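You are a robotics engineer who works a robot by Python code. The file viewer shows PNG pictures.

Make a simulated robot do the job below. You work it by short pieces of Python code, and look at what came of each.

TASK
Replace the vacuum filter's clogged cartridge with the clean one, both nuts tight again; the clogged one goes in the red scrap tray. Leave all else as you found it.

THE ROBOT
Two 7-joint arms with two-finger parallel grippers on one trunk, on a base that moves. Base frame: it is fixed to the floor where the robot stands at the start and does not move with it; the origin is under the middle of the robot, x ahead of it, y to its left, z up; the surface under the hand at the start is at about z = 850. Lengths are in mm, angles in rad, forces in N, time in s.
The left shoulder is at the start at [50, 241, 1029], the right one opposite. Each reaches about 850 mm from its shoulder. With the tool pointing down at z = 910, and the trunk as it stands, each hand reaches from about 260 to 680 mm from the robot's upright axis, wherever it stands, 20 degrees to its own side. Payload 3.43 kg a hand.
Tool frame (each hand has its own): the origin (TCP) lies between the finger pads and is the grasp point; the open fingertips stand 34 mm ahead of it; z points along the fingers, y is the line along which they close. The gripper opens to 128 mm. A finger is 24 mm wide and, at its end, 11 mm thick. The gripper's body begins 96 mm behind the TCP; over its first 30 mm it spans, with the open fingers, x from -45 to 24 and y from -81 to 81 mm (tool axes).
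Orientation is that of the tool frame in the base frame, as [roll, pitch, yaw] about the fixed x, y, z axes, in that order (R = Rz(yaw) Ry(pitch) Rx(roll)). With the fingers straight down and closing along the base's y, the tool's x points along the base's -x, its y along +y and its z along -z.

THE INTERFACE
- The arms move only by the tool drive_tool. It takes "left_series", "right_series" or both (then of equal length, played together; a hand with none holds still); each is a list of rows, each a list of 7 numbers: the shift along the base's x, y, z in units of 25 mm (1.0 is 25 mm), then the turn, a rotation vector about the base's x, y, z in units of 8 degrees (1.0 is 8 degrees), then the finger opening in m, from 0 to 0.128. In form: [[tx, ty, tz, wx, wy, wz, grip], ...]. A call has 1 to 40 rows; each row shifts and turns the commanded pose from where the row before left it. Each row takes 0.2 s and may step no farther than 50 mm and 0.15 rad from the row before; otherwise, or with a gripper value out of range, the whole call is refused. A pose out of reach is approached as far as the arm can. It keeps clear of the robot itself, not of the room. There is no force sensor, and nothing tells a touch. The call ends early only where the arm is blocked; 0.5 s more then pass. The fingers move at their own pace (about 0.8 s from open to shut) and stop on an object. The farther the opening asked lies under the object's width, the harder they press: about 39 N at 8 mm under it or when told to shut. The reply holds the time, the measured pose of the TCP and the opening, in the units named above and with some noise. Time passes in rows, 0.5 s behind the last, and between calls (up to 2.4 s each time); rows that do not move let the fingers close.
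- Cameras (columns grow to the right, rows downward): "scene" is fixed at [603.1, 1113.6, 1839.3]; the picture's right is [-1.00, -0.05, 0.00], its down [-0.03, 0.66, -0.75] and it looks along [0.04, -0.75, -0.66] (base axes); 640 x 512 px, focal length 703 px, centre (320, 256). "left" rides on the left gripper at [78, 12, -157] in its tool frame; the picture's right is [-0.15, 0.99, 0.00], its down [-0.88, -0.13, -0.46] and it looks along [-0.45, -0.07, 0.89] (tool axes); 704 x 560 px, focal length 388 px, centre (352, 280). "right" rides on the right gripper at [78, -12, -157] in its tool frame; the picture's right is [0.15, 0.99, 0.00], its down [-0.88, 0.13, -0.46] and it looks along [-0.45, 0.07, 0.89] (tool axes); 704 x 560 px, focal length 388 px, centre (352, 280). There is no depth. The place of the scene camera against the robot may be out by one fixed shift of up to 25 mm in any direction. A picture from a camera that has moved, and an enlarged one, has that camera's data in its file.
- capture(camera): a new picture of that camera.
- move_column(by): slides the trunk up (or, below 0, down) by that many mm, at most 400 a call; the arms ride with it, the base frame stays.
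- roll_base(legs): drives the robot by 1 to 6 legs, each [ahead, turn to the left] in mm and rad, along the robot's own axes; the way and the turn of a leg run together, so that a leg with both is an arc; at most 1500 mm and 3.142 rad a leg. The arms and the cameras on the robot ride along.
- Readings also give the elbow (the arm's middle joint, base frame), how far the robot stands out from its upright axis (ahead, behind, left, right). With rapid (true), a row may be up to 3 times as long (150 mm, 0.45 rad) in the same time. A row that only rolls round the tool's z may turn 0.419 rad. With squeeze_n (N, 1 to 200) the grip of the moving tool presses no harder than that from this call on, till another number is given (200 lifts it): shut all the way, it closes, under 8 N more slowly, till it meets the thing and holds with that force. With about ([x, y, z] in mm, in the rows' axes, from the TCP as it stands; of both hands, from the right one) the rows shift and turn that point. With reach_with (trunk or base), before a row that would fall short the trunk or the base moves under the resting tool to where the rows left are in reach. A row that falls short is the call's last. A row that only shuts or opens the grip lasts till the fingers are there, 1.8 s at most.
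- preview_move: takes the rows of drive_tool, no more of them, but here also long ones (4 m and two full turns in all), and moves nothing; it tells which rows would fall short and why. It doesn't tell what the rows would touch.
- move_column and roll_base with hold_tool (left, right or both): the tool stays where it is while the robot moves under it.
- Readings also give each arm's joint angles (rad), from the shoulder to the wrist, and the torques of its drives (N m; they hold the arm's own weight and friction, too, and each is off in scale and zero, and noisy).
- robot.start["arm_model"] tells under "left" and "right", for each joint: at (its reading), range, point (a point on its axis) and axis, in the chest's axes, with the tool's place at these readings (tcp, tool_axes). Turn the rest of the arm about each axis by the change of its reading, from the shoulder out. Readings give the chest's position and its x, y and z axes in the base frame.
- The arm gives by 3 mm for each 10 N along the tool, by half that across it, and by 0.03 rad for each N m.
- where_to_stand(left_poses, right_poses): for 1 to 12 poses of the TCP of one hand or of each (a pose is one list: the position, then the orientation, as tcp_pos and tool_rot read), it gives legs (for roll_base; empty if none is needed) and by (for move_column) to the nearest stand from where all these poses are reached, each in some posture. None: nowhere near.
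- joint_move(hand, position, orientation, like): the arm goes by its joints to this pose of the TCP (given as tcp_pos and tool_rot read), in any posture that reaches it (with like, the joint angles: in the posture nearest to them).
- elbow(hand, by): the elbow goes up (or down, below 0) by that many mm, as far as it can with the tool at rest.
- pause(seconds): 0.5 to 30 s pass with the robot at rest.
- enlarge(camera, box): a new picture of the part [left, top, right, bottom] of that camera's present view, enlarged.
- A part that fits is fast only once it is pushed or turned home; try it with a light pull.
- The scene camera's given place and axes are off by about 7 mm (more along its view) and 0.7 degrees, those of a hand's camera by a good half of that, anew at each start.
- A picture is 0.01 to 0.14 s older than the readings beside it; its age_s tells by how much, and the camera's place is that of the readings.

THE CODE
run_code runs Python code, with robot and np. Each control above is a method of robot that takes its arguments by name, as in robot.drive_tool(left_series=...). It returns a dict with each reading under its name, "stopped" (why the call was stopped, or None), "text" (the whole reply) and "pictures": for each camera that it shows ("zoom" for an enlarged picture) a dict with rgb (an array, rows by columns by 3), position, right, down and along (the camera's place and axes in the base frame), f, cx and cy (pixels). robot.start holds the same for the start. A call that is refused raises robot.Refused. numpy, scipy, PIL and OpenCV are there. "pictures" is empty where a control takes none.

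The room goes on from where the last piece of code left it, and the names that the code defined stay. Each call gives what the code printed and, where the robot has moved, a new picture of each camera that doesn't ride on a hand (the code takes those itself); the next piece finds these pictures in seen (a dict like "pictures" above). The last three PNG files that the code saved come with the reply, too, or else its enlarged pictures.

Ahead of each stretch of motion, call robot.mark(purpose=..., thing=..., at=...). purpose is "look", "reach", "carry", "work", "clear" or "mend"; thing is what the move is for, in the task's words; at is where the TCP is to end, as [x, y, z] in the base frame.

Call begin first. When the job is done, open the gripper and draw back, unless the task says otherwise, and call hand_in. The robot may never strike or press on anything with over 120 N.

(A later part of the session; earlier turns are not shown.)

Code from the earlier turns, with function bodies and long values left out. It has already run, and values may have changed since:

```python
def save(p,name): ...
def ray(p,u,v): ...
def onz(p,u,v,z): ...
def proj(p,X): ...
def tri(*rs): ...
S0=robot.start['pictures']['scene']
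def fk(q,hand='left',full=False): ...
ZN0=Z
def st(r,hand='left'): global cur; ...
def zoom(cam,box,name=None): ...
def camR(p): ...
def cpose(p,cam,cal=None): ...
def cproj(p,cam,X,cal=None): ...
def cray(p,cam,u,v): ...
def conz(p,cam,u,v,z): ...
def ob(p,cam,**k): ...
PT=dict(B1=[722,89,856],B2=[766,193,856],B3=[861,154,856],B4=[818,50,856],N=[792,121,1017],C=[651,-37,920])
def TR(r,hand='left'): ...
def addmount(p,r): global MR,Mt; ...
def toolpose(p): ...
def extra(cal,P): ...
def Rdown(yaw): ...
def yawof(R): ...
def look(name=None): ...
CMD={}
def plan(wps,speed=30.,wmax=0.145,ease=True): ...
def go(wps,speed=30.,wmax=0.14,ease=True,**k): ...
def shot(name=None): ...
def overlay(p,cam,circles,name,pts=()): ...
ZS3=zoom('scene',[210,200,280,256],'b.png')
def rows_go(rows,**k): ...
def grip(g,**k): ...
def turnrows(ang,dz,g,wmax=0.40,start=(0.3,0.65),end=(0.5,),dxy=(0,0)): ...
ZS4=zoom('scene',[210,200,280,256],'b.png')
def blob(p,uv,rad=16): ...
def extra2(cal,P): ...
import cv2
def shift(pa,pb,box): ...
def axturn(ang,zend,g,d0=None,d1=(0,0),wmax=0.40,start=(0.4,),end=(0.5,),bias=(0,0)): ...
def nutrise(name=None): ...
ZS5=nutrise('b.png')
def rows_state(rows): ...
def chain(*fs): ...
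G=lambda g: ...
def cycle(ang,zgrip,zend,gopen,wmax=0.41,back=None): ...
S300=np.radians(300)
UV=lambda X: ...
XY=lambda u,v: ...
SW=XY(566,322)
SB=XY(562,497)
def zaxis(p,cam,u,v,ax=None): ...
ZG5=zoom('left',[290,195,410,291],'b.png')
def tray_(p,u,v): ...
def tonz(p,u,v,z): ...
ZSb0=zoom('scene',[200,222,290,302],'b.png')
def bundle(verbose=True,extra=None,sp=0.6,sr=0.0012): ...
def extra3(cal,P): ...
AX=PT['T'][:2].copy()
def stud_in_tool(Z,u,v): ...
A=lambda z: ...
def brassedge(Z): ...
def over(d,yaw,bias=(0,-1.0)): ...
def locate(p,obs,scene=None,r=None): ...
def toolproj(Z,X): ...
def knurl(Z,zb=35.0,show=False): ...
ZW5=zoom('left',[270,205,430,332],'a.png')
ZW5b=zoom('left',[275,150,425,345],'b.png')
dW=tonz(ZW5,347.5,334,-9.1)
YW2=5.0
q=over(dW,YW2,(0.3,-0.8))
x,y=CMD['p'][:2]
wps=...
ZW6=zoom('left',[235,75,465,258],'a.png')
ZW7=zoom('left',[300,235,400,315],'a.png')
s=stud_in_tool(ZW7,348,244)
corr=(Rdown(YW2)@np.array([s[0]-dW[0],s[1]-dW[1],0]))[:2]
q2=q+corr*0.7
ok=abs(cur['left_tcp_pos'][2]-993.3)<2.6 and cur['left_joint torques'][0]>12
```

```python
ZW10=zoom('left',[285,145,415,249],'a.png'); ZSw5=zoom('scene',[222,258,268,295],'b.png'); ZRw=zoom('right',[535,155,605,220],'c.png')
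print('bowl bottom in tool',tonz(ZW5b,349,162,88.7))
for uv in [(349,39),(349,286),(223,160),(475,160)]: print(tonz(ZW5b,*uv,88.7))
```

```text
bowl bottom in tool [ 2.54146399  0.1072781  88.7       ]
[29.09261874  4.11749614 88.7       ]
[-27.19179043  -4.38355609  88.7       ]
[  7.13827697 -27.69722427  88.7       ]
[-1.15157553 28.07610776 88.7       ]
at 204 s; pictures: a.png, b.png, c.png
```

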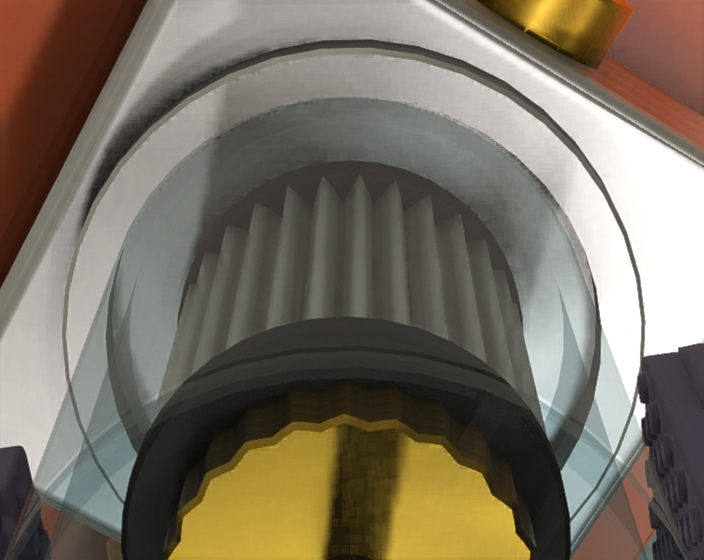

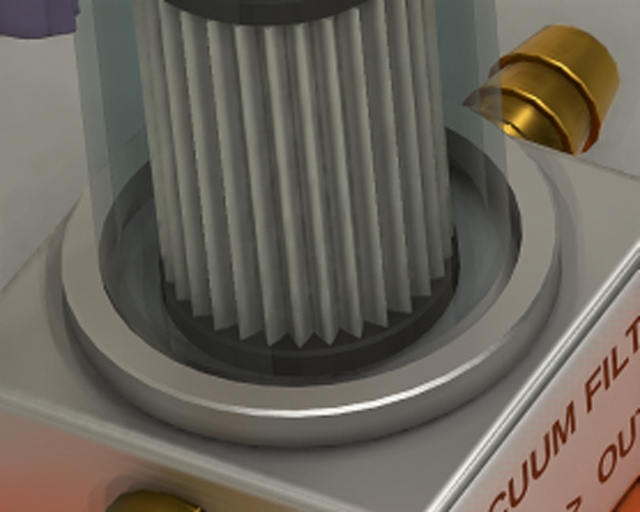

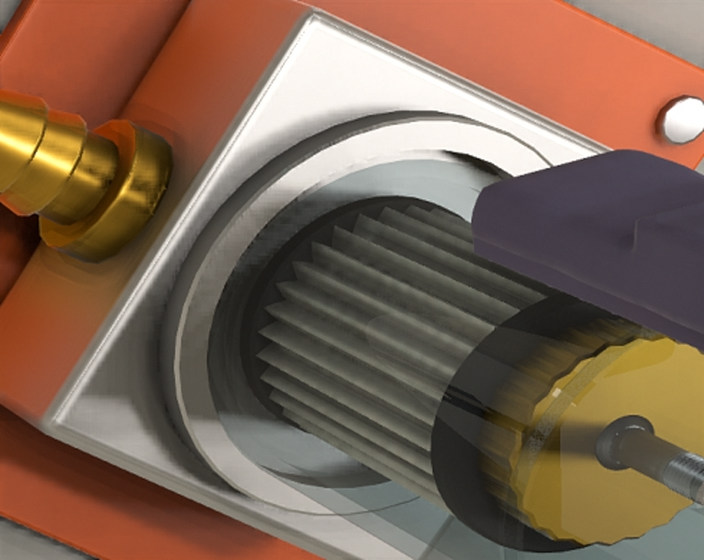

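```python
robot.mark(purpose='mend',thing='bowl (rim caught on the seat ring)',at=[*q2,984])
k=np.radians(8)
rows=[[0,0,5.5/25,0,0,0,0],[0,0,5/25,0,0,0,0],[-0.3/25,0.4/25,0,0.008/k,0.006/k,0,0]]
r=rows_go(rows)
p=shot(); ZW10=zoom('left',[285,145,415,249],'a.png'); ZSw5=zoom('scene',[222,258,268,295],'b.png')
```

```text
stopped None t 204.7 pos [789.9, 123.0, 990.1] rot [3.139, 0.01, -1.288] grip 56.8
  q [1.806, 0.7, -1.85, 1.58, -1.395, 1.456, -0.297] tau [13.76, 0.44, 5.57, -0.56, 0.17, 0.34, 0.16] elbow [613.6, 358.5, 1259.9]
  tool [789.97 124.17 989.98] err [-1.09  0.53 -4.52] rot err [ 0.0039 -0.0013 -0.0044]
at 205 s; pictures: scene, a.png, b.png
```

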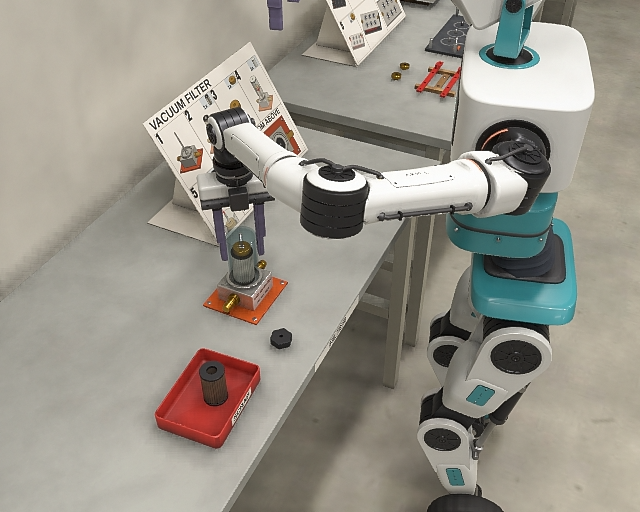

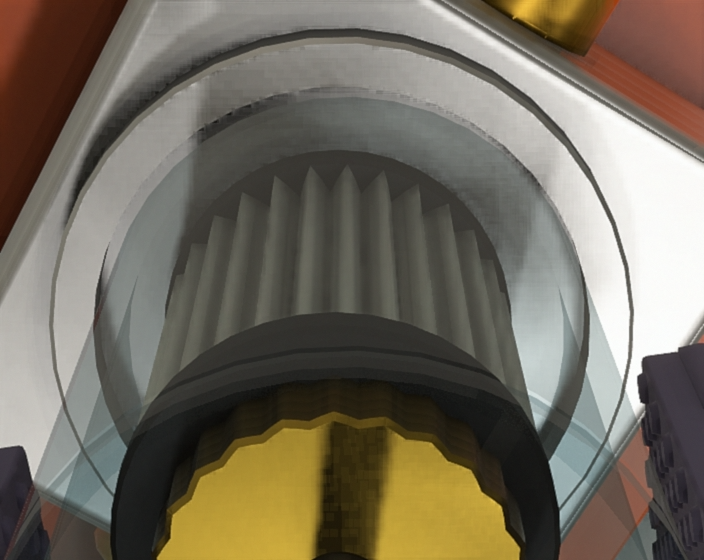

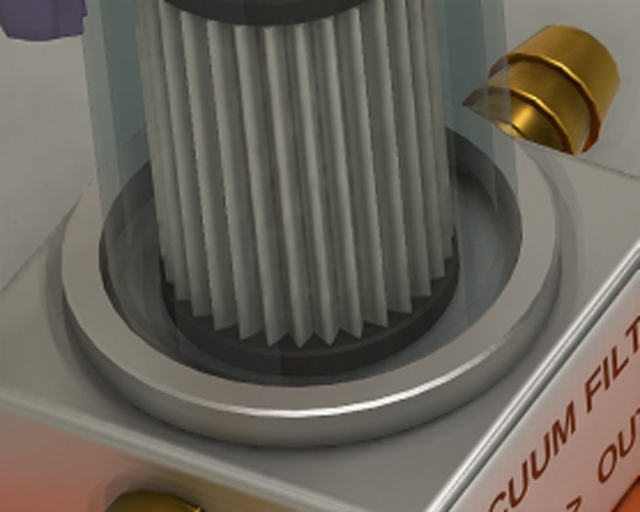

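```python
robot.mark(purpose='carry',thing='bowl onto its seat',at=[*q2,984])
rows=[[0.3/25,0,-2/25,0,0,0,0],[0,0,-2.5/25,0,0,0,0],[0,0,-2.5/25,0,0,0,0],[0,0,-2/25,0,0,0,0]]
r=rows_go(rows)
p=shot(); ZW9=zoom('left',[270,205,430,332],'a.png'); ZSw4=zoom('scene',[200,222,290,302],'b.png')
```

```text
stopped None t 205.7 pos [790.9, 123.2, 983.8] rot [3.14, 0.014, -1.288] grip 56.8
  q [1.792, 0.696, -1.854, 1.574, -1.4, 1.447, -0.3] tau [12.83, 0.25, 5.68, -0.76, -0.05, -0.16, 0.11] elbow [613.0, 356.7, 1258.4]
  tool [792.12 125.73 983.3 ] err [ 0.77  2.1  -2.2 ] rot err [ 0.0038  0.0002 -0.0059]
at 206 s; pictures: scene, a.png, b.png
```

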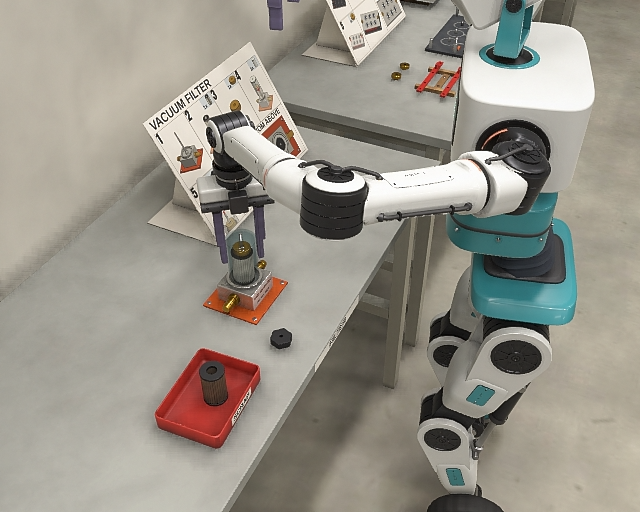

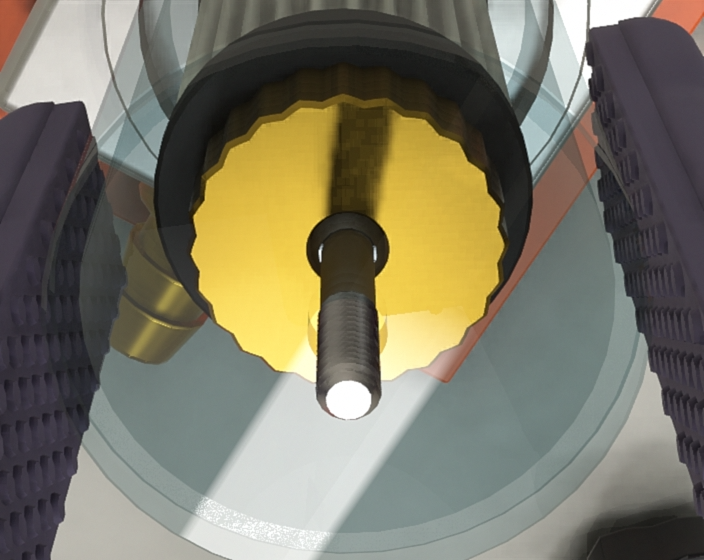

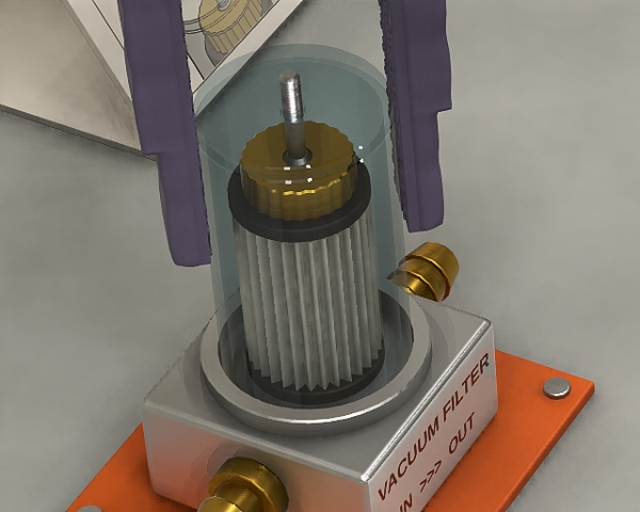

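```python
print('bowl vs original',shift(ZSb0,ZSw4,(235,38,345,68)))
robot.mark(purpose='clear',thing='bowl',at=[*AX,1050])
r=grip(78)
robot.mark(purpose='reach',thing='black nut',at=[*SB,892])
x,y=CMD['p'][:2]; YK=5.65+np.pi/3; qk=np.array([709.0,248.6])
wps=[([x,y,1050],5.15,78),([*(0.55*AX+0.45*SB),1052],5.6,70),([*(0.05*AX+0.95*SB),990],6.2,60),([*qk,940],YK-0.1,58),([*qk,918],YK,58)]
r=go(wps,speed=[22,28,30,26,16],wmax=0.14)
p=shot('c.png'); ZK1=zoom('left',[290,185,410,281],'a.png')
```

```text
bowl vs original (np.float32(-0.03744507), np.float32(-0.101257324), 0.9905334115028381)
stopped None t 206.5 pos [790.5, 123.9, 983.4] rot [3.138, 0.012, -1.288] grip 78.0
  q [1.791, 0.696, -1.855, 1.574, -1.401, 1.445, -0.298] tau [13.92, -0.62, 6.0, -1.18, 0.05, -0.05, 0.12] elbow [615.3, 359.0, 1256.2]
stopped None t 210.3 pos [707.8, 248.2, 915.1] rot [3.14, -0.003, 0.413] grip 57.7
  q [1.831, 1.168, -2.07, 1.972, -1.581, 1.29, 1.342] tau [9.02, -1.14, 5.72, -0.28, 0.02, -0.03, 0.05] elbow [517.9, 469.3, 1233.6]
  tool [707.2  249.96 914.16] err [-1.8   1.36 -3.84] rot err [ 0.0004 -0.0032 -0.0003]
at 210 s; pictures: scene, c.png, a.png
```

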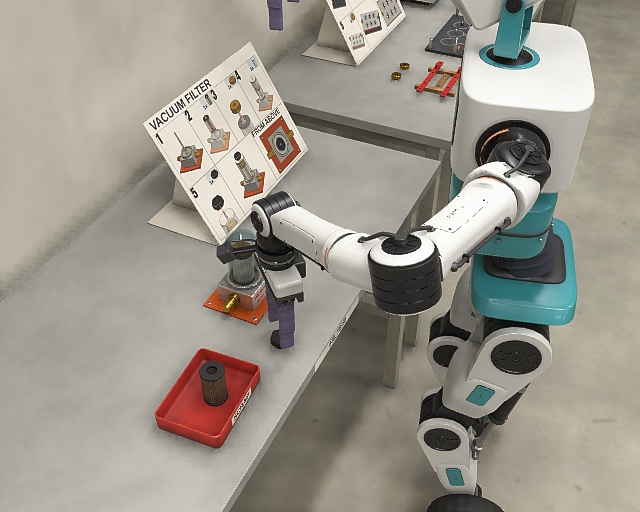

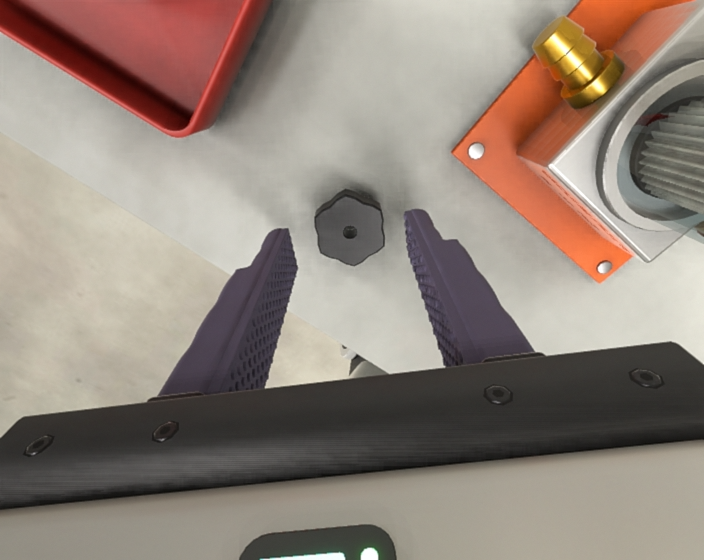

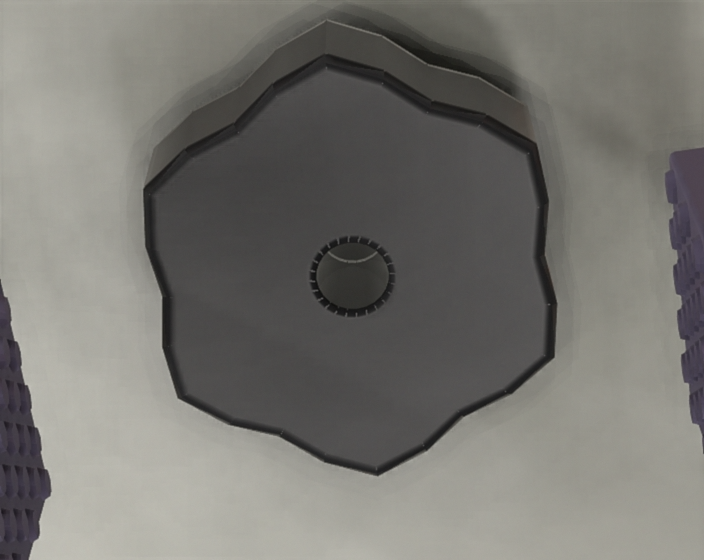

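```python
d=tonz(ZK1,352.5,276.5,43.8); corr=(Rdown(CMD['yaw'])@np.array([d[0],d[1],0]))[:2]; print(d,corr)
qk2=qk+corr*0.7
r=go([([*qk2,894],YK,52)],speed=11)
r=grip(0); p=shot(); ZK2=zoom('left',[290,195,410,291],'a.png')
zt=(toolpose(p)[0][2]+cur['left_tcp_pos'][2])/2-870.8
dx,dy,c=shift(ZG5,ZK2,(290,270,410,390)); dK=tonz(ZK2,348+dx,329+dy,zt); print(zt,dx,dy,c,dK)
```

```text
[ 1.46232579  0.62001532 43.8       ] [1.58820329 0.02064014]
stopped None t 211.6 pos [709.1, 248.0, 890.4] rot [3.141, -0.001, 0.411] grip 52.6
  q [1.772, 1.145, -2.084, 1.944, -1.616, 1.232, 1.346] tau [9.93, -0.53, 5.7, 0.27, -0.01, -0.04, 0.11] elbow [523.2, 461.5, 1227.5]
stopped None t 212.5 pos [709.1, 248.0, 890.5] rot [3.141, -0.001, 0.411] grip 41.0
  q [1.772, 1.145, -2.084, 1.944, -1.616, 1.232, 1.346] tau [9.34, -0.95, 5.71, 0.02, 0.03, -0.07, 0.11] elbow [523.2, 461.5, 1227.5]
  tool [709.53 248.53 890.86] err [-0.58 -0.09 -3.14] rot err [ 0.0003 -0.0018 -0.0028]
19.88053744236811 1.4194336 13.37439 0.8215968608856201 [-0.585499    0.0511929  19.88053744]
at 213 s; pictures: scene, a.png
```

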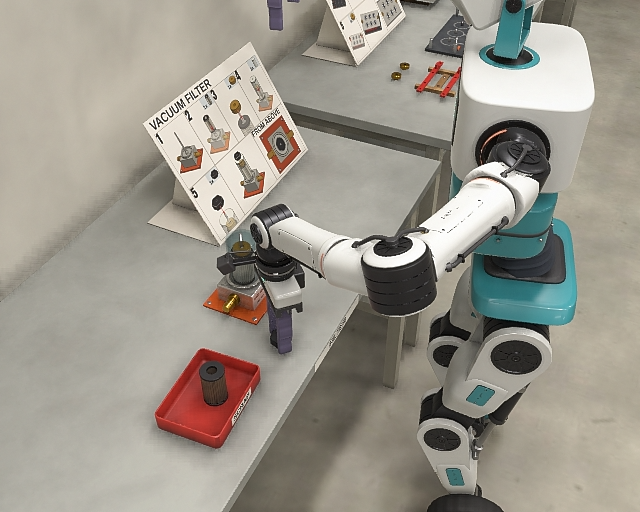

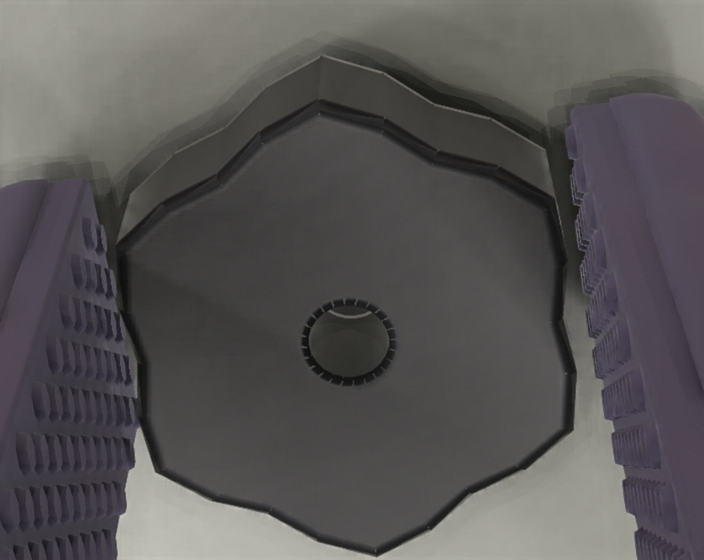

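```python
YK2=8.05; q=over(dK,YK2,(0.0,-0.3))
robot.mark(purpose='carry',thing='black nut onto the stud',at=[*q,1039])
x,y=CMD['p'][:2]
wps=[([x,y,930],YK+0.1,0),([*(0.12*AX+0.88*SB),1020],7.35,0),([*(0.6*AX+0.4*SB),1070],7.8,0),([*q,1070],YK2,0),([*q,1056],YK2,0)]
r=go(wps,speed=[18,30,28,24,8],wmax=0.145)
p=shot('c.png'); ZK3=zoom('left',[290,195,410,291]); ZSd=zoom('scene',[210,200,280,256],'b.png')
ZK3b=zoom('left',[235,65,465,248],'a.png')
print(shift(ZK2,ZK3,(290,280,410,400)))
for n in ('B1','B2','B3','B4'): print(n,cproj(ZK3b,'left',PT[n]).round(1))
```

```text
stopped None t 215.9 pos [791.0, 124.8, 1053.4] rot [3.14, 0.002, 1.762] grip 41.0
  q [1.984, 0.689, -1.92, 1.56, -1.255, 1.499, 2.714] tau [13.55, -1.13, 5.84, -1.77, 0.05, 0.02, 0.07] elbow [598.7, 359.1, 1304.8]
  tool [ 789.98  125.46 1053.38] err [-0.97  0.68 -2.62] rot err [-0.002  -0.0034 -0.0014]
(np.float32(-0.16506958), np.float32(-0.3288269), 0.665519654750824)
B1 [121.9 431.5]
B2 [267.4  57.3]
B3 [600.6 229.8]
B4 [422.8 562.7]
at 216 s; pictures: scene, c.png, b.png, a.png
```

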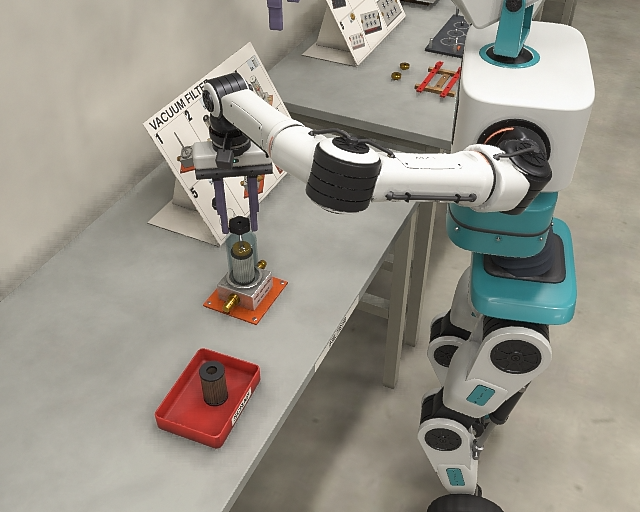

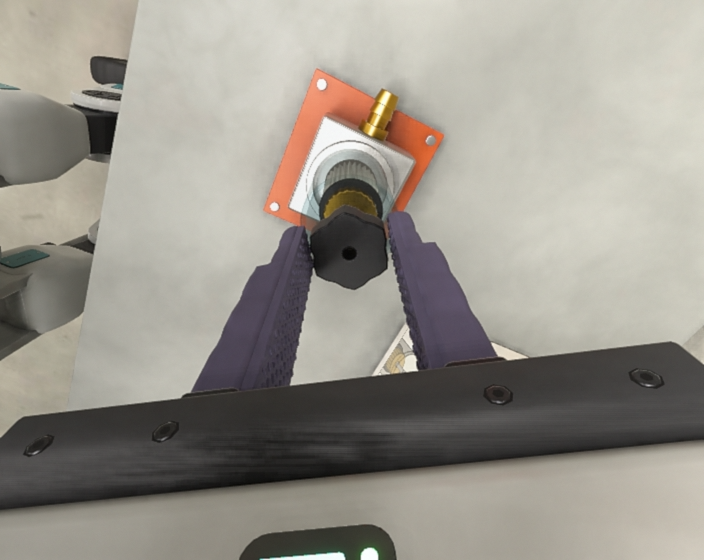

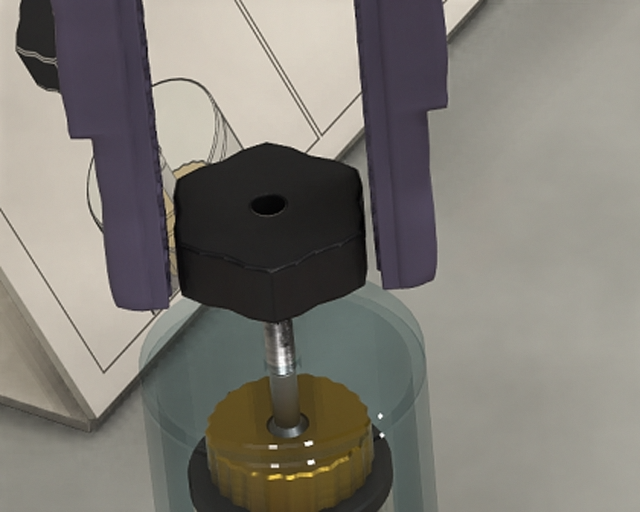

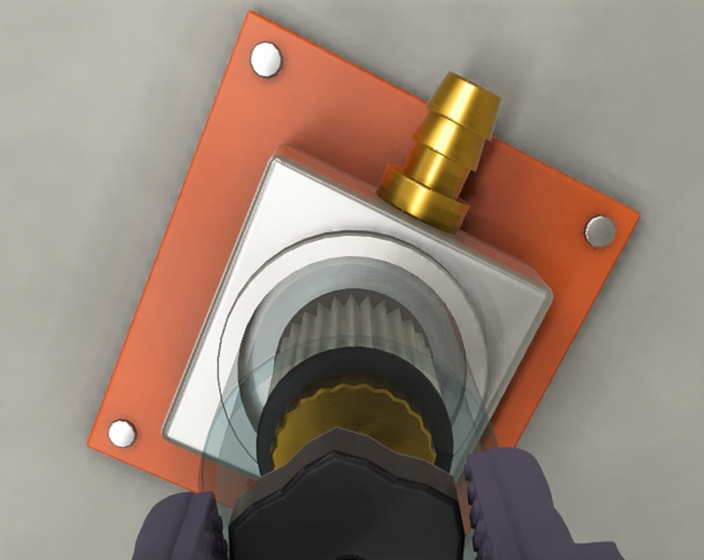

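```python
obsb=[(ZK3b,PT['B1'],(121.5,433)),(ZK3b,PT['B2'],(266,59.3)),(ZK3b,PT['B3'],(599.5,231.5))]
t,R=locate(p,obsb,[(ZSd,dK,(268,204.5))]); off=(t+R@[dK[0],dK[1],36])[:2]-AX; print(t,off)
if np.linalg.norm(off)<1.6:
    q2=q-off*0.85
    r=go([([*q2,1054.5],YK2,0),([*q2,1044],YK2,0)],speed=[2,3.6])
    p=shot(); ZK4=zoom('left',[290,195,410,291],'a.png'); ZSd2=zoom('scene',[210,200,280,256],'b.png')
    print(np.array(shift(ZS3,ZSd2,(250,255,300,295)))/[1,-3.9,1])
```

```text
res [-0.1  0.9 -0.4 -0.2  0.   0.3 -0.4  0.5  0.2 -0.   0.2 -0.3 -0.2 -0.8]
[ 790.37296515  125.94094409 1053.13392647] [-0.48672293  0.78177983]
stopped None t 217.2 pos [791.0, 125.4, 1041.2] rot [-3.141, 0.001, 1.762] grip 41.0
  q [1.991, 0.677, -1.962, 1.557, -1.243, 1.464, 2.707] tau [14.21, -0.98, 6.38, -1.96, -0.23, -0.39, 0.14] elbow [601.8, 357.2, 1303.7]
  tool [ 791.4   125.57 1041.49] err [ 0.03  1.46 -2.51] rot err [ 0.0013  0.0007 -0.0055]
[-4.69610596  6.61436815  0.95831585]
at 217 s; pictures: scene, a.png, b.png
```

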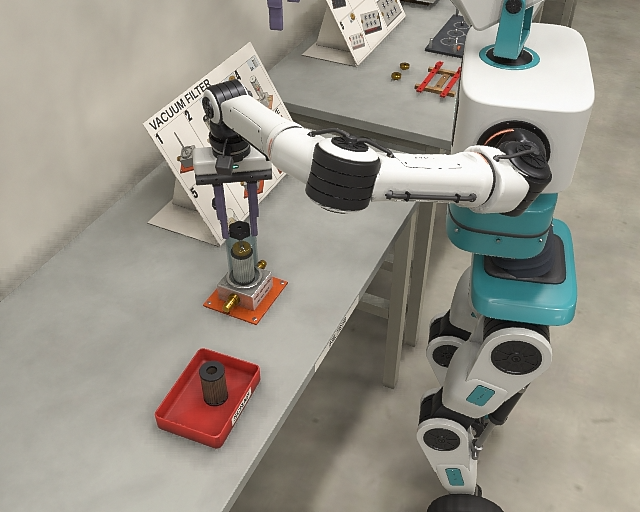

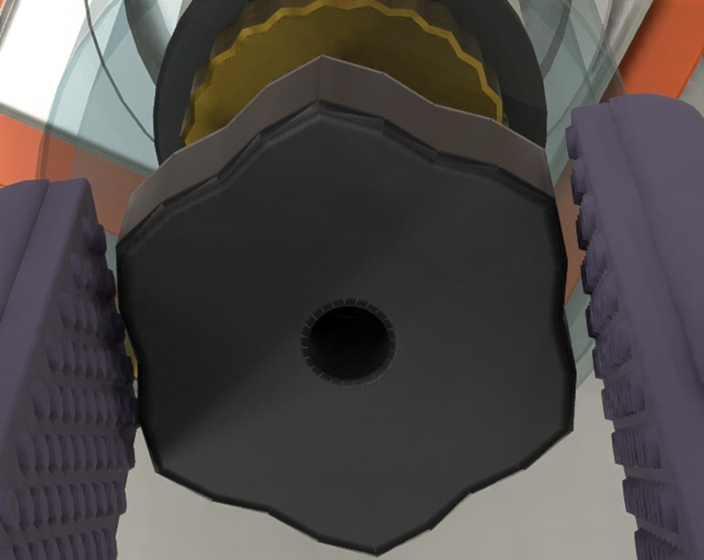

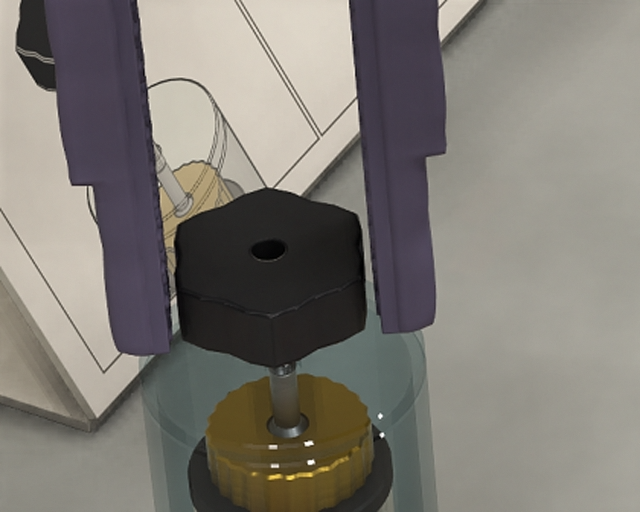

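```python
q3=q2+[-0.6,0]
r=go([([*q3,1039.3],YK2,0)],speed=2.4)
p=shot(); ZK4=zoom('left',[290,195,410,291],'a.png'); ZSd2=zoom('scene',[210,200,280,256],'b.png')
print(np.array(shift(ZS3,ZSd2,(250,255,300,295)))/[1,-3.9,1], q3-over(dK,YK2,(0,0)))
```

```text
stopped None t 217.9 pos [790.0, 124.5, 1039.0] rot [-3.141, 0.002, 1.762] grip 40.9
  q [1.986, 0.679, -1.962, 1.56, -1.248, 1.457, 2.71] tau [12.22, -1.37, 5.27, -0.94, 0.15, -0.61, 0.15] elbow [598.6, 355.7, 1305.4]
  tool [ 790.12  124.49 1038.3 ] err [-0.64  0.38 -1.  ] rot err [ 0.0002 -0.0007 -0.0055]
[-1.31938171  4.04393514  0.95800704] [-0.18628551 -0.96451286]
at 218 s; pictures: scene, a.png, b.png
```

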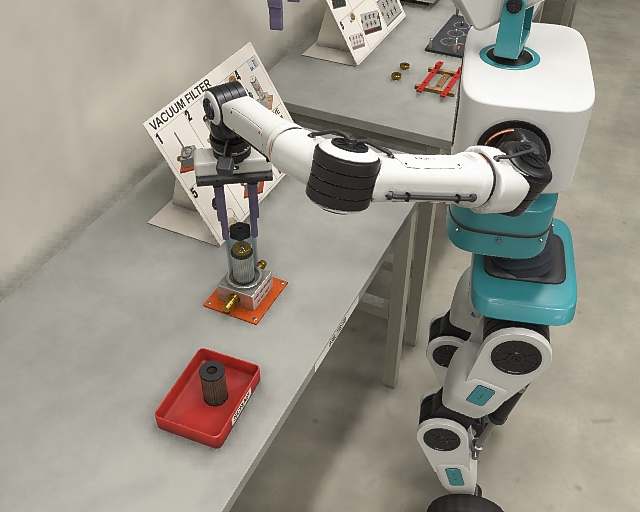

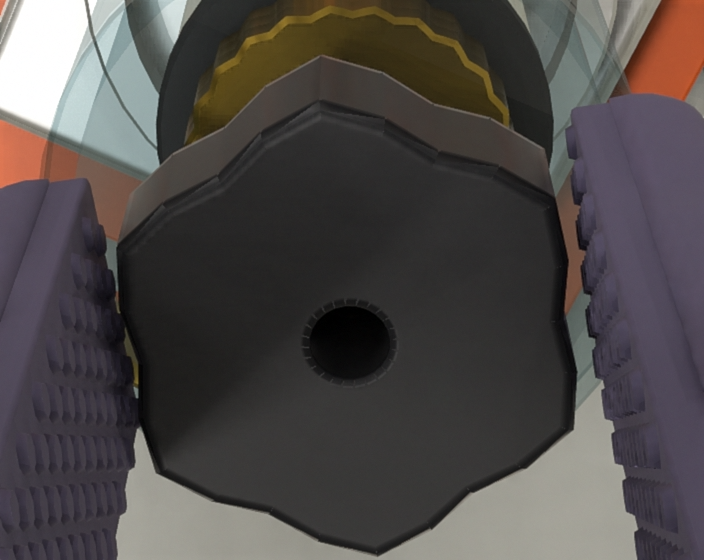

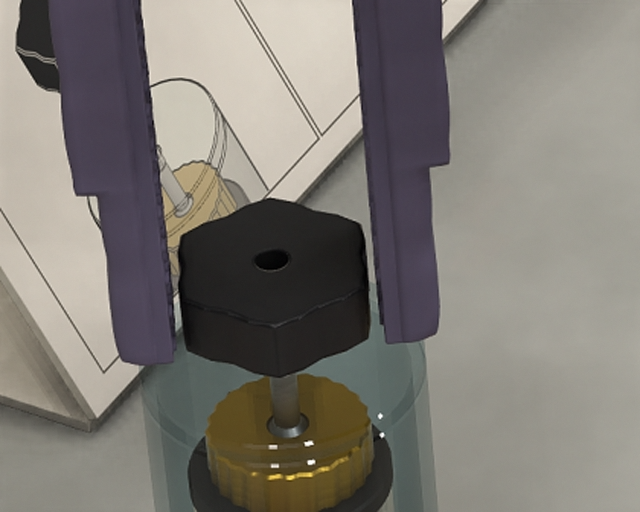

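```python
BIAS=(0.0,-0.5)
robot.mark(purpose='work',thing='black nut (screw on)',at=[*AX,1035])
r=rows_go(axturn(-S300,1038.2,0,d1=dK[:2],bias=BIAS,start=(0.25,0.5,0.75),wmax=0.40))
p=shot(); ZK4=zoom('left',[290,195,410,291],'a.png'); ZSd2=zoom('scene',[210,200,280,256],'b.png')
print(np.array(shift(ZS3,ZSd2,(254,258,300,295)))/[1,-3.9,1])
```

```text
stopped None t 221.6 pos [789.3, 124.3, 1038.8] rot [-3.14, 0.001, 2.817] grip 40.9
  q [1.768, 0.719, -1.639, 1.564, -1.422, 1.634, -2.473] tau [11.05, 0.37, 4.82, -0.81, -0.12, -0.15, 0.01] elbow [609.0, 364.9, 1253.6]
  tool [ 790.71  125.12 1038.3 ] err [0.16 0.96 0.1 ] rot err [-0.0016  0.001   0.0037]
[248.70245361   4.83574109   0.57277203]
at 222 s; pictures: scene, a.png, b.png
```

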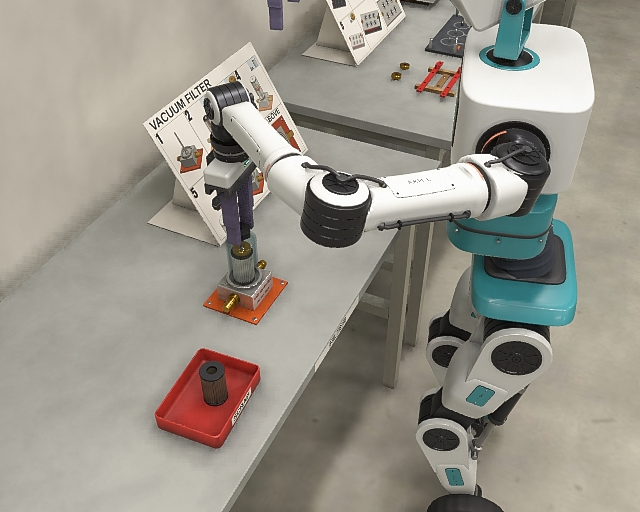

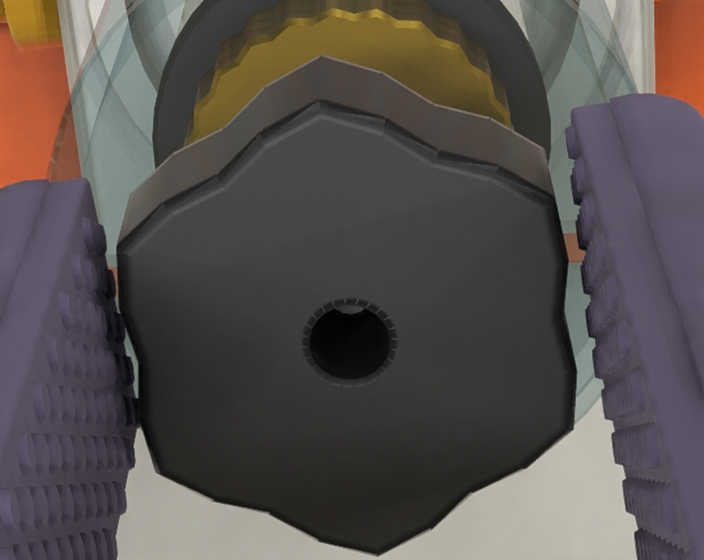

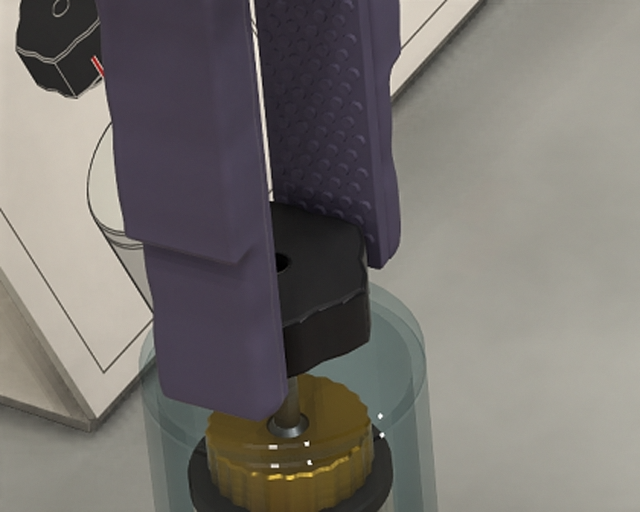

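```python
def blackrise(Z):
    a=np.asarray(ZS3['rgb']).astype(np.float32).mean(2); b=np.asarray(Z['rgb']).astype(np.float32).mean(2)
    T=a[300:385,300:362]; m=cv2.matchTemplate(b[270:392,294:368],T,cv2.TM_CCOEFF_NORMED)[:,4:8].max(1); y=int(np.argmax(m))
    return -(y+0.5*(m[y-1]-m[y+1])/(m[y-1]-2*m[y]+m[y+1])-30)/3.9
rise=blackrise(ZSd2); print('rise',rise,'check',blackrise(ZS4),blackrise(ZS5))
if rise<3.6:
    exp=3.2
    for i in range(3):
        r=rows_go(cycle(-S300,1037.6+exp,1037.6+exp-1.2,52)); exp-=0.833
        p=shot(); ZSd2=zoom('scene',[210,200,280,256],'b.png'); rise=blackrise(ZSd2); print('rise',rise,'expected',exp)
        if abs(rise-exp)>0.45 or r['stopped']: break
    ZK4=zoom('left',[290,195,410,291],'a.png')
```

```text
rise 3.2988229 check 0.1763691 0.59542876
stopped None t 229.0 pos [791.2, 123.4, 1037.1] rot [3.14, 0.003, 2.809] grip 40.9
  q [1.754, 0.719, -1.635, 1.567, -1.436, 1.625, -2.478] tau [11.72, 0.63, 5.05, -0.66, 0.29, 0.67, 0.06] elbow [611.0, 363.5, 1254.9]
  tool [ 792.86  124.04 1038.07] err [ 1.74  0.03 -1.53] rot err [-0.0003 -0.0051 -0.0042]
rise 2.40172 expected 2.367
stopped None t 236.7 pos [790.8, 124.4, 1036.1] rot [-3.141, 0.002, 2.806] grip 40.9
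  q [1.752, 0.721, -1.634, 1.564, -1.433, 1.627, -2.485] tau [12.07, 0.35, 4.85, -0.95, -0.12, 0.59, 0.04] elbow [611.7, 363.7, 1253.5]
  tool [ 791.01  124.26 1035.37] err [-0.11  0.25 -3.4 ] rot err [-0.0037 -0.0003 -0.0064]
rise 1.3743101 expected 1.534
stopped None t 244.1 pos [789.8, 123.3, 1034.7] rot [3.14, 0.002, 2.808] grip 40.9
  q [1.761, 0.717, -1.644, 1.564, -1.429, 1.621, -2.482] tau [13.72, -0.04, 6.59, -1.23, -0.39, -0.38, 0.05] elbow [607.9, 364.1, 1252.3]
  tool [ 792.07  124.64 1035.09] err [ 0.95  0.63 -2.84] rot err [-0.0004 -0.0024 -0.0051]
rise 0.58063215 expected 0.7010000000000001
at 244 s; pictures: scene, b.png, a.png
```

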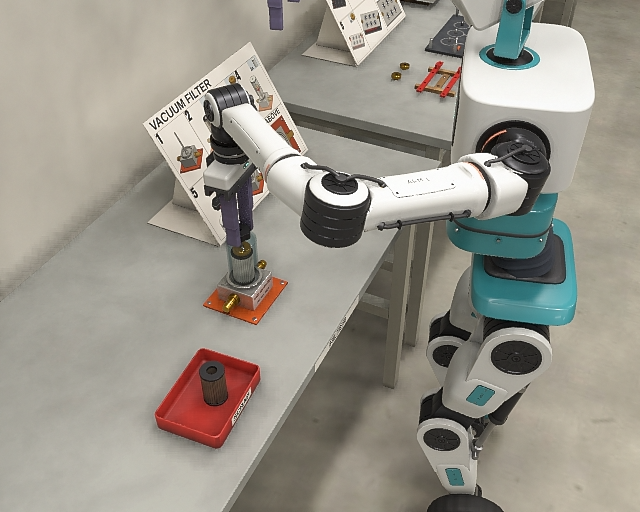

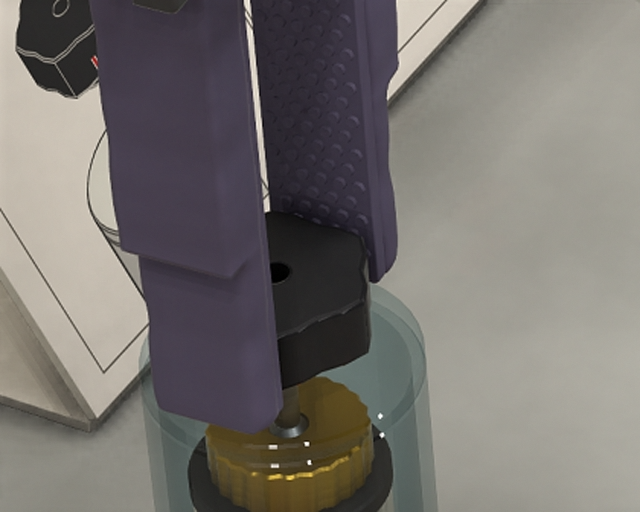

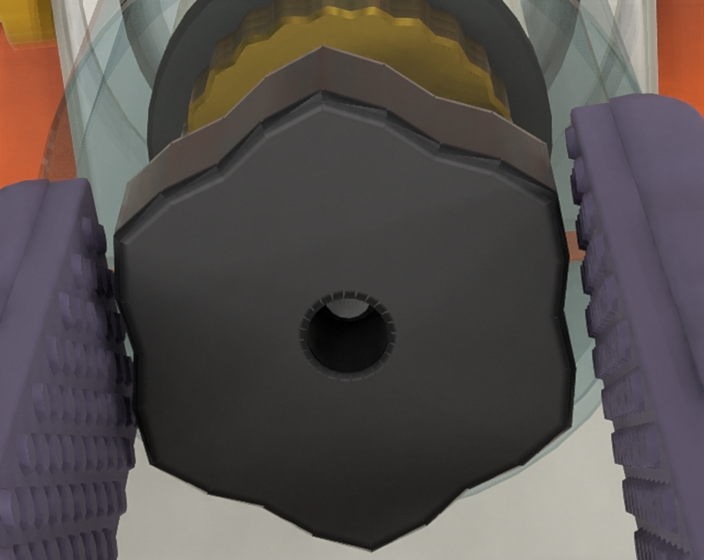

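```python
def lobe(Z):
    im=np.asarray(Z['rgb']).astype(float); 
    return None
r=rows_go(cycle(-3.7,1038.3,1037.5,52,back=S300))
p=shot(); ZU0=zoom('left',[290,195,410,291],'a.png'); tot=3.7
for i in range(7):
    r=rows_go(axturn(-0.2,CMD['p'][2]-0.03,0,bias=BIAS,start=(1,1),end=(),wmax=0.15)); tot+=0.2
    tq=r['left_joint torques'][6]; lag=(r['left_tool_rot'][2]-CMD['yaw']+np.pi)%(2*np.pi)-np.pi
    print('turned',round(tot,2),'tq',tq,'lag',round(lag,3))
    if tq<-0.15 or r['stopped']: break
p=shot(); ZU1=zoom('left',[290,195,410,291],'b.png'); ZSd2=zoom('scene',[210,200,280,256],'c.png')
```

```text
stopped None t 251.1 pos [791.3, 123.7, 1033.4] rot [3.141, -0.004, -1.94] grip 40.9
  q [1.792, 0.717, -1.698, 1.567, -1.403, 1.588, -0.951] tau [12.66, -0.43, 5.93, -0.42, 0.45, 0.43, 0.03] elbow [609.5, 365.3, 1258.9]
  tool [ 791.78  124.72 1033.13] err [ 0.67  0.71 -4.37] rot err [-0.0013 -0.0001 -0.0063]
stopped None t 251.7 pos [791.3, 123.6, 1033.4] rot [3.141, -0.002, -2.132] grip 40.9
  q [1.782, 0.716, -1.686, 1.564, -1.41, 1.595, -1.143] tau [11.9, -0.34, 5.56, -0.45, 0.08, -0.02, 0.06] elbow [607.3, 362.5, 1259.9]
turned 3.9 tq 0.06 lag 0.001
stopped None t 252.5 pos [791.4, 123.6, 1033.3] rot [3.141, -0.002, -2.34] grip 40.9
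  q [1.773, 0.719, -1.672, 1.567, -1.419, 1.604, -1.347] tau [12.6, 0.08, 5.71, -0.42, 0.43, 0.75, 0.01] elbow [608.5, 366.1, 1257.3]
turned 4.1 tq 0.01 lag -0.007
stopped None t 253.1 pos [791.4, 123.6, 1033.3] rot [3.142, 0.001, -2.526] grip 40.9
  q [1.765, 0.717, -1.66, 1.566, -1.424, 1.611, -1.536] tau [12.52, -0.14, 6.02, 0.19, 0.53, 0.39, -0.07] elbow [609.7, 363.6, 1252.8]
turned 4.3 tq -0.07 lag 0.007
stopped None t 253.9 pos [791.4, 123.6, 1033.3] rot [3.141, 0.001, -2.728] grip 40.9
  q [1.782, 0.717, -1.677, 1.566, -1.412, 1.604, -1.738] tau [12.65, -0.33, 5.51, -0.53, 0.3, 0.86, -0.17] elbow [610.1, 362.0, 1256.7]
turned 4.5 tq -0.17 lag 0.005
  tool [ 791.45  124.64 1032.52] err [ 0.33  0.62 -4.86] rot err [-0.0021  0.0009  0.0045]
at 254 s; pictures: scene, a.png, b.png, c.png
```

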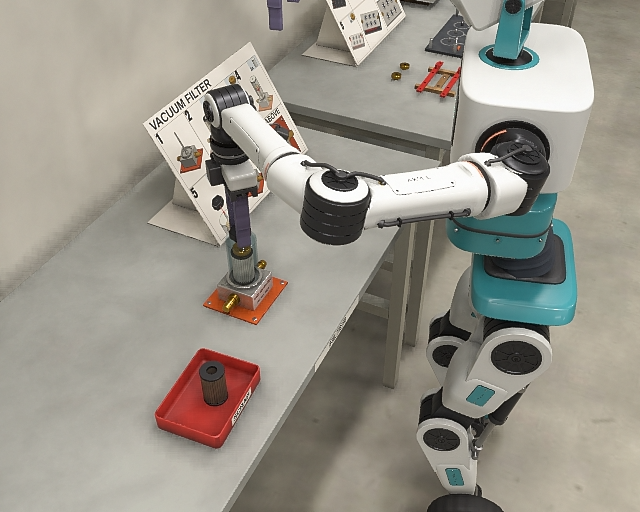

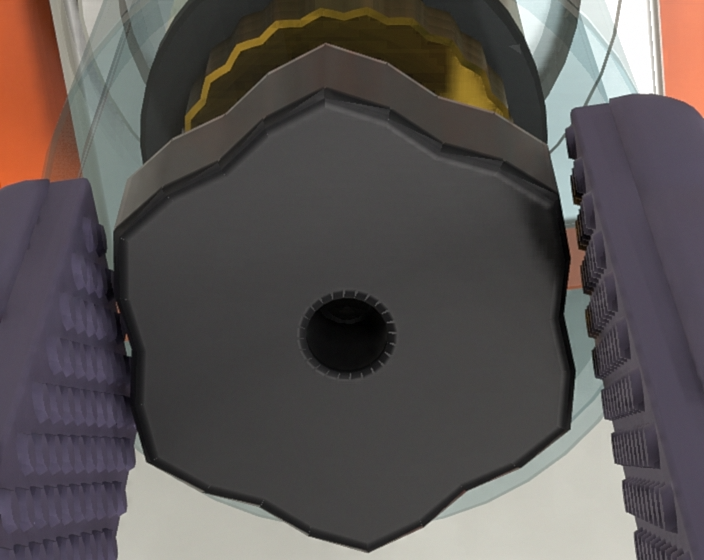

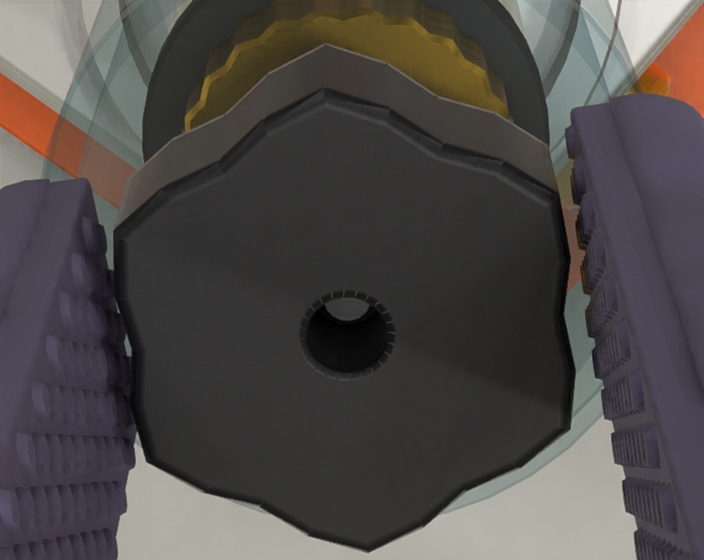

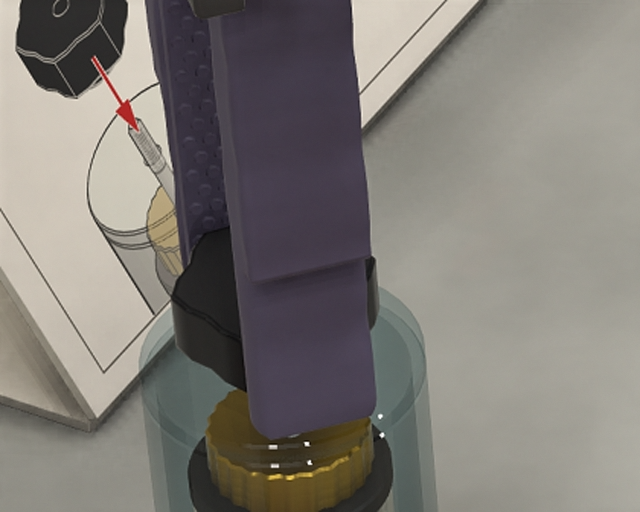

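```python
def slip(Za,Zb):
    a=shift(Za,Zb,(295,30,360,115)); return np.degrees(a[0]/11.7/21),a[2]
for i in range(5):
    r=rows_go(axturn(-0.12,CMD['p'][2],0,bias=BIAS,start=(1,1),end=(),wmax=0.15)); tot+=0.12
    tq=r['left_joint torques'][6]; lag=(r['left_tool_rot'][2]-CMD['yaw']+np.pi)%(2*np.pi)-np.pi
    ZU2=zoom('left',[290,195,410,291],'a.png'); s=slip(ZU1,ZU2)
    print('turned',round(tot,2),'tq',tq,'lag',round(lag,3),'slip',s)
    if tq<-0.58 or abs(s[0])>3 or r['stopped']: break
```

```text
stopped None t 254.6 pos [791.4, 123.5, 1033.3] rot [3.14, 0.0, -2.843] grip 40.9
  q [1.777, 0.717, -1.669, 1.566, -1.417, 1.609, -1.852] tau [13.05, -0.7, 5.71, 0.1, 0.47, 0.45, -0.31] elbow [610.1, 362.4, 1255.0]
turned 4.62 tq -0.31 lag 0.01 slip (np.float32(-0.0068745557), 0.9750670790672302)
stopped None t 255.3 pos [791.3, 123.6, 1033.3] rot [-3.14, 0.0, -2.957] grip 40.9
  q [1.772, 0.719, -1.66, 1.569, -1.422, 1.611, -1.965] tau [13.05, -1.15, 5.5, -0.03, 0.45, 0.7, -0.37] elbow [609.6, 364.3, 1250.0]
turned 4.74 tq -0.37 lag 0.016 slip (np.float32(-0.21123958), 0.9077887535095215)
stopped None t 255.9 pos [791.0, 123.5, 1033.3] rot [-3.14, 0.001, -3.074] grip 41.0
  q [1.765, 0.721, -1.653, 1.567, -1.426, 1.614, -2.08] tau [13.03, -0.6, 6.17, -0.28, -0.03, 0.19, -0.49] elbow [612.9, 363.9, 1253.0]
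turned 4.86 tq -0.49 lag 0.019 slip (np.float32(-1.3230603), 0.8703175783157349)
stopped None t 256.5 pos [791.3, 123.6, 1033.4] rot [-3.137, -0.001, 3.082] grip 40.9
  q [1.759, 0.721, -1.644, 1.567, -1.428, 1.62, -2.21] tau [13.88, 0.65, 6.41, -0.87, -0.17, 0.67, -0.26] elbow [610.8, 365.9, 1249.8]
turned 4.98 tq -0.26 lag 0.012 slip (np.float32(-7.532485), 0.6326468586921692)
at 256 s; pictures: scene, a.png
```

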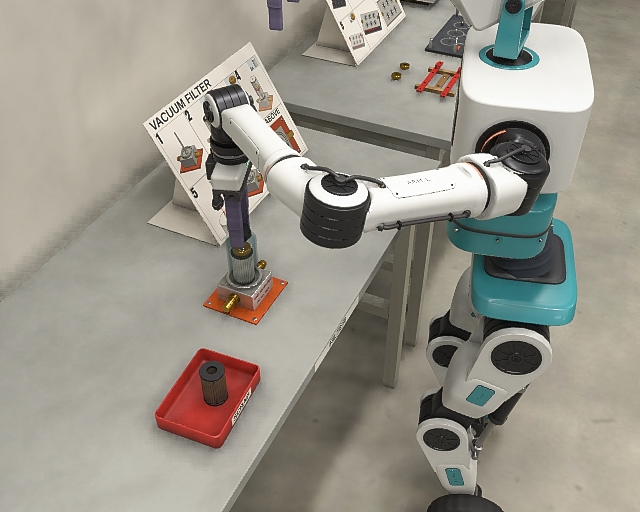

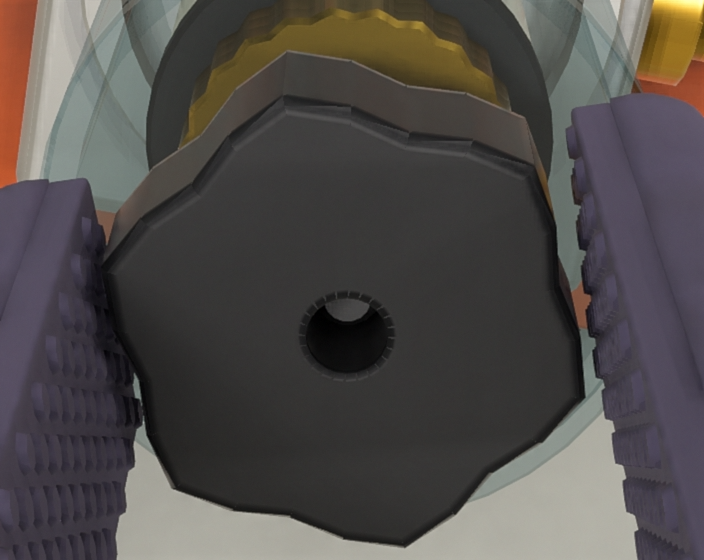

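```python
robot.mark(purpose='clear',thing='black nut',at=[690,135,1160])
r=grip(64)
x,y=CMD['p'][:2]; Y=CMD['yaw']
r=go([([x,y,1075],Y,75),([750,128,1135],Y-0.05,105),([690,135,1160],Y-0.1,128)],speed=[20,28,28])
p=shot('c.png')
ZE=zoom('scene',[222,218,262,258],'a.png'); ZE2=zoom('scene',[140,205,340,455],'b.png')
print('black nut hole vs start (px, 6.8 px/mm)',shift(ZN0,ZE,(255,130,335,180)),'bowl',shift(ZN0,ZE,(440,170,520,300)),'brass',shift(ZN0,ZE,(270,335,360,395)))
print('tray',shift(S0,robot.capture(camera='scene')['pictures']['scene'],(150,405,235,450)))
```

```text
stopped None t 257.2 pos [791.6, 123.8, 1034.7] rot [-3.138, -0.001, 3.073] grip 63.7
  q [1.761, 0.723, -1.642, 1.566, -1.428, 1.621, -2.222] tau [13.94, 0.0, 6.08, -0.89, 0.07, -0.08, 0.06] elbow [610.0, 363.8, 1252.7]
stopped None t 259.3 pos [689.1, 135.8, 1154.9] rot [-3.14, 0.001, 2.969] grip 127.9
  q [2.009, 0.843, -1.518, 1.854, -1.175, 1.843, -2.093] tau [10.29, -1.65, 5.47, -2.06, 0.13, 0.02, 0.11] elbow [574.1, 399.2, 1300.8]
  tool [ 688.34  136.79 1155.67] err [-1.66  1.79 -4.33] rot err [ 0.0005 -0.001  -0.0005]
black nut hole vs start (px, 6.8 px/mm) (np.float32(-0.084487915), np.float32(-0.017562866), 0.9915590882301331) bowl (np.float32(2.2012634), np.float32(3.5406647), 0.9908687472343445) brass (np.float32(0.7026062), np.float32(2.6235657), 0.7975656986236572)
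tray (np.float32(-0.038116455), np.float32(0.032592773), 0.9549413323402405)
at 259 s; pictures: scene, c.png, a.png, b.png
```

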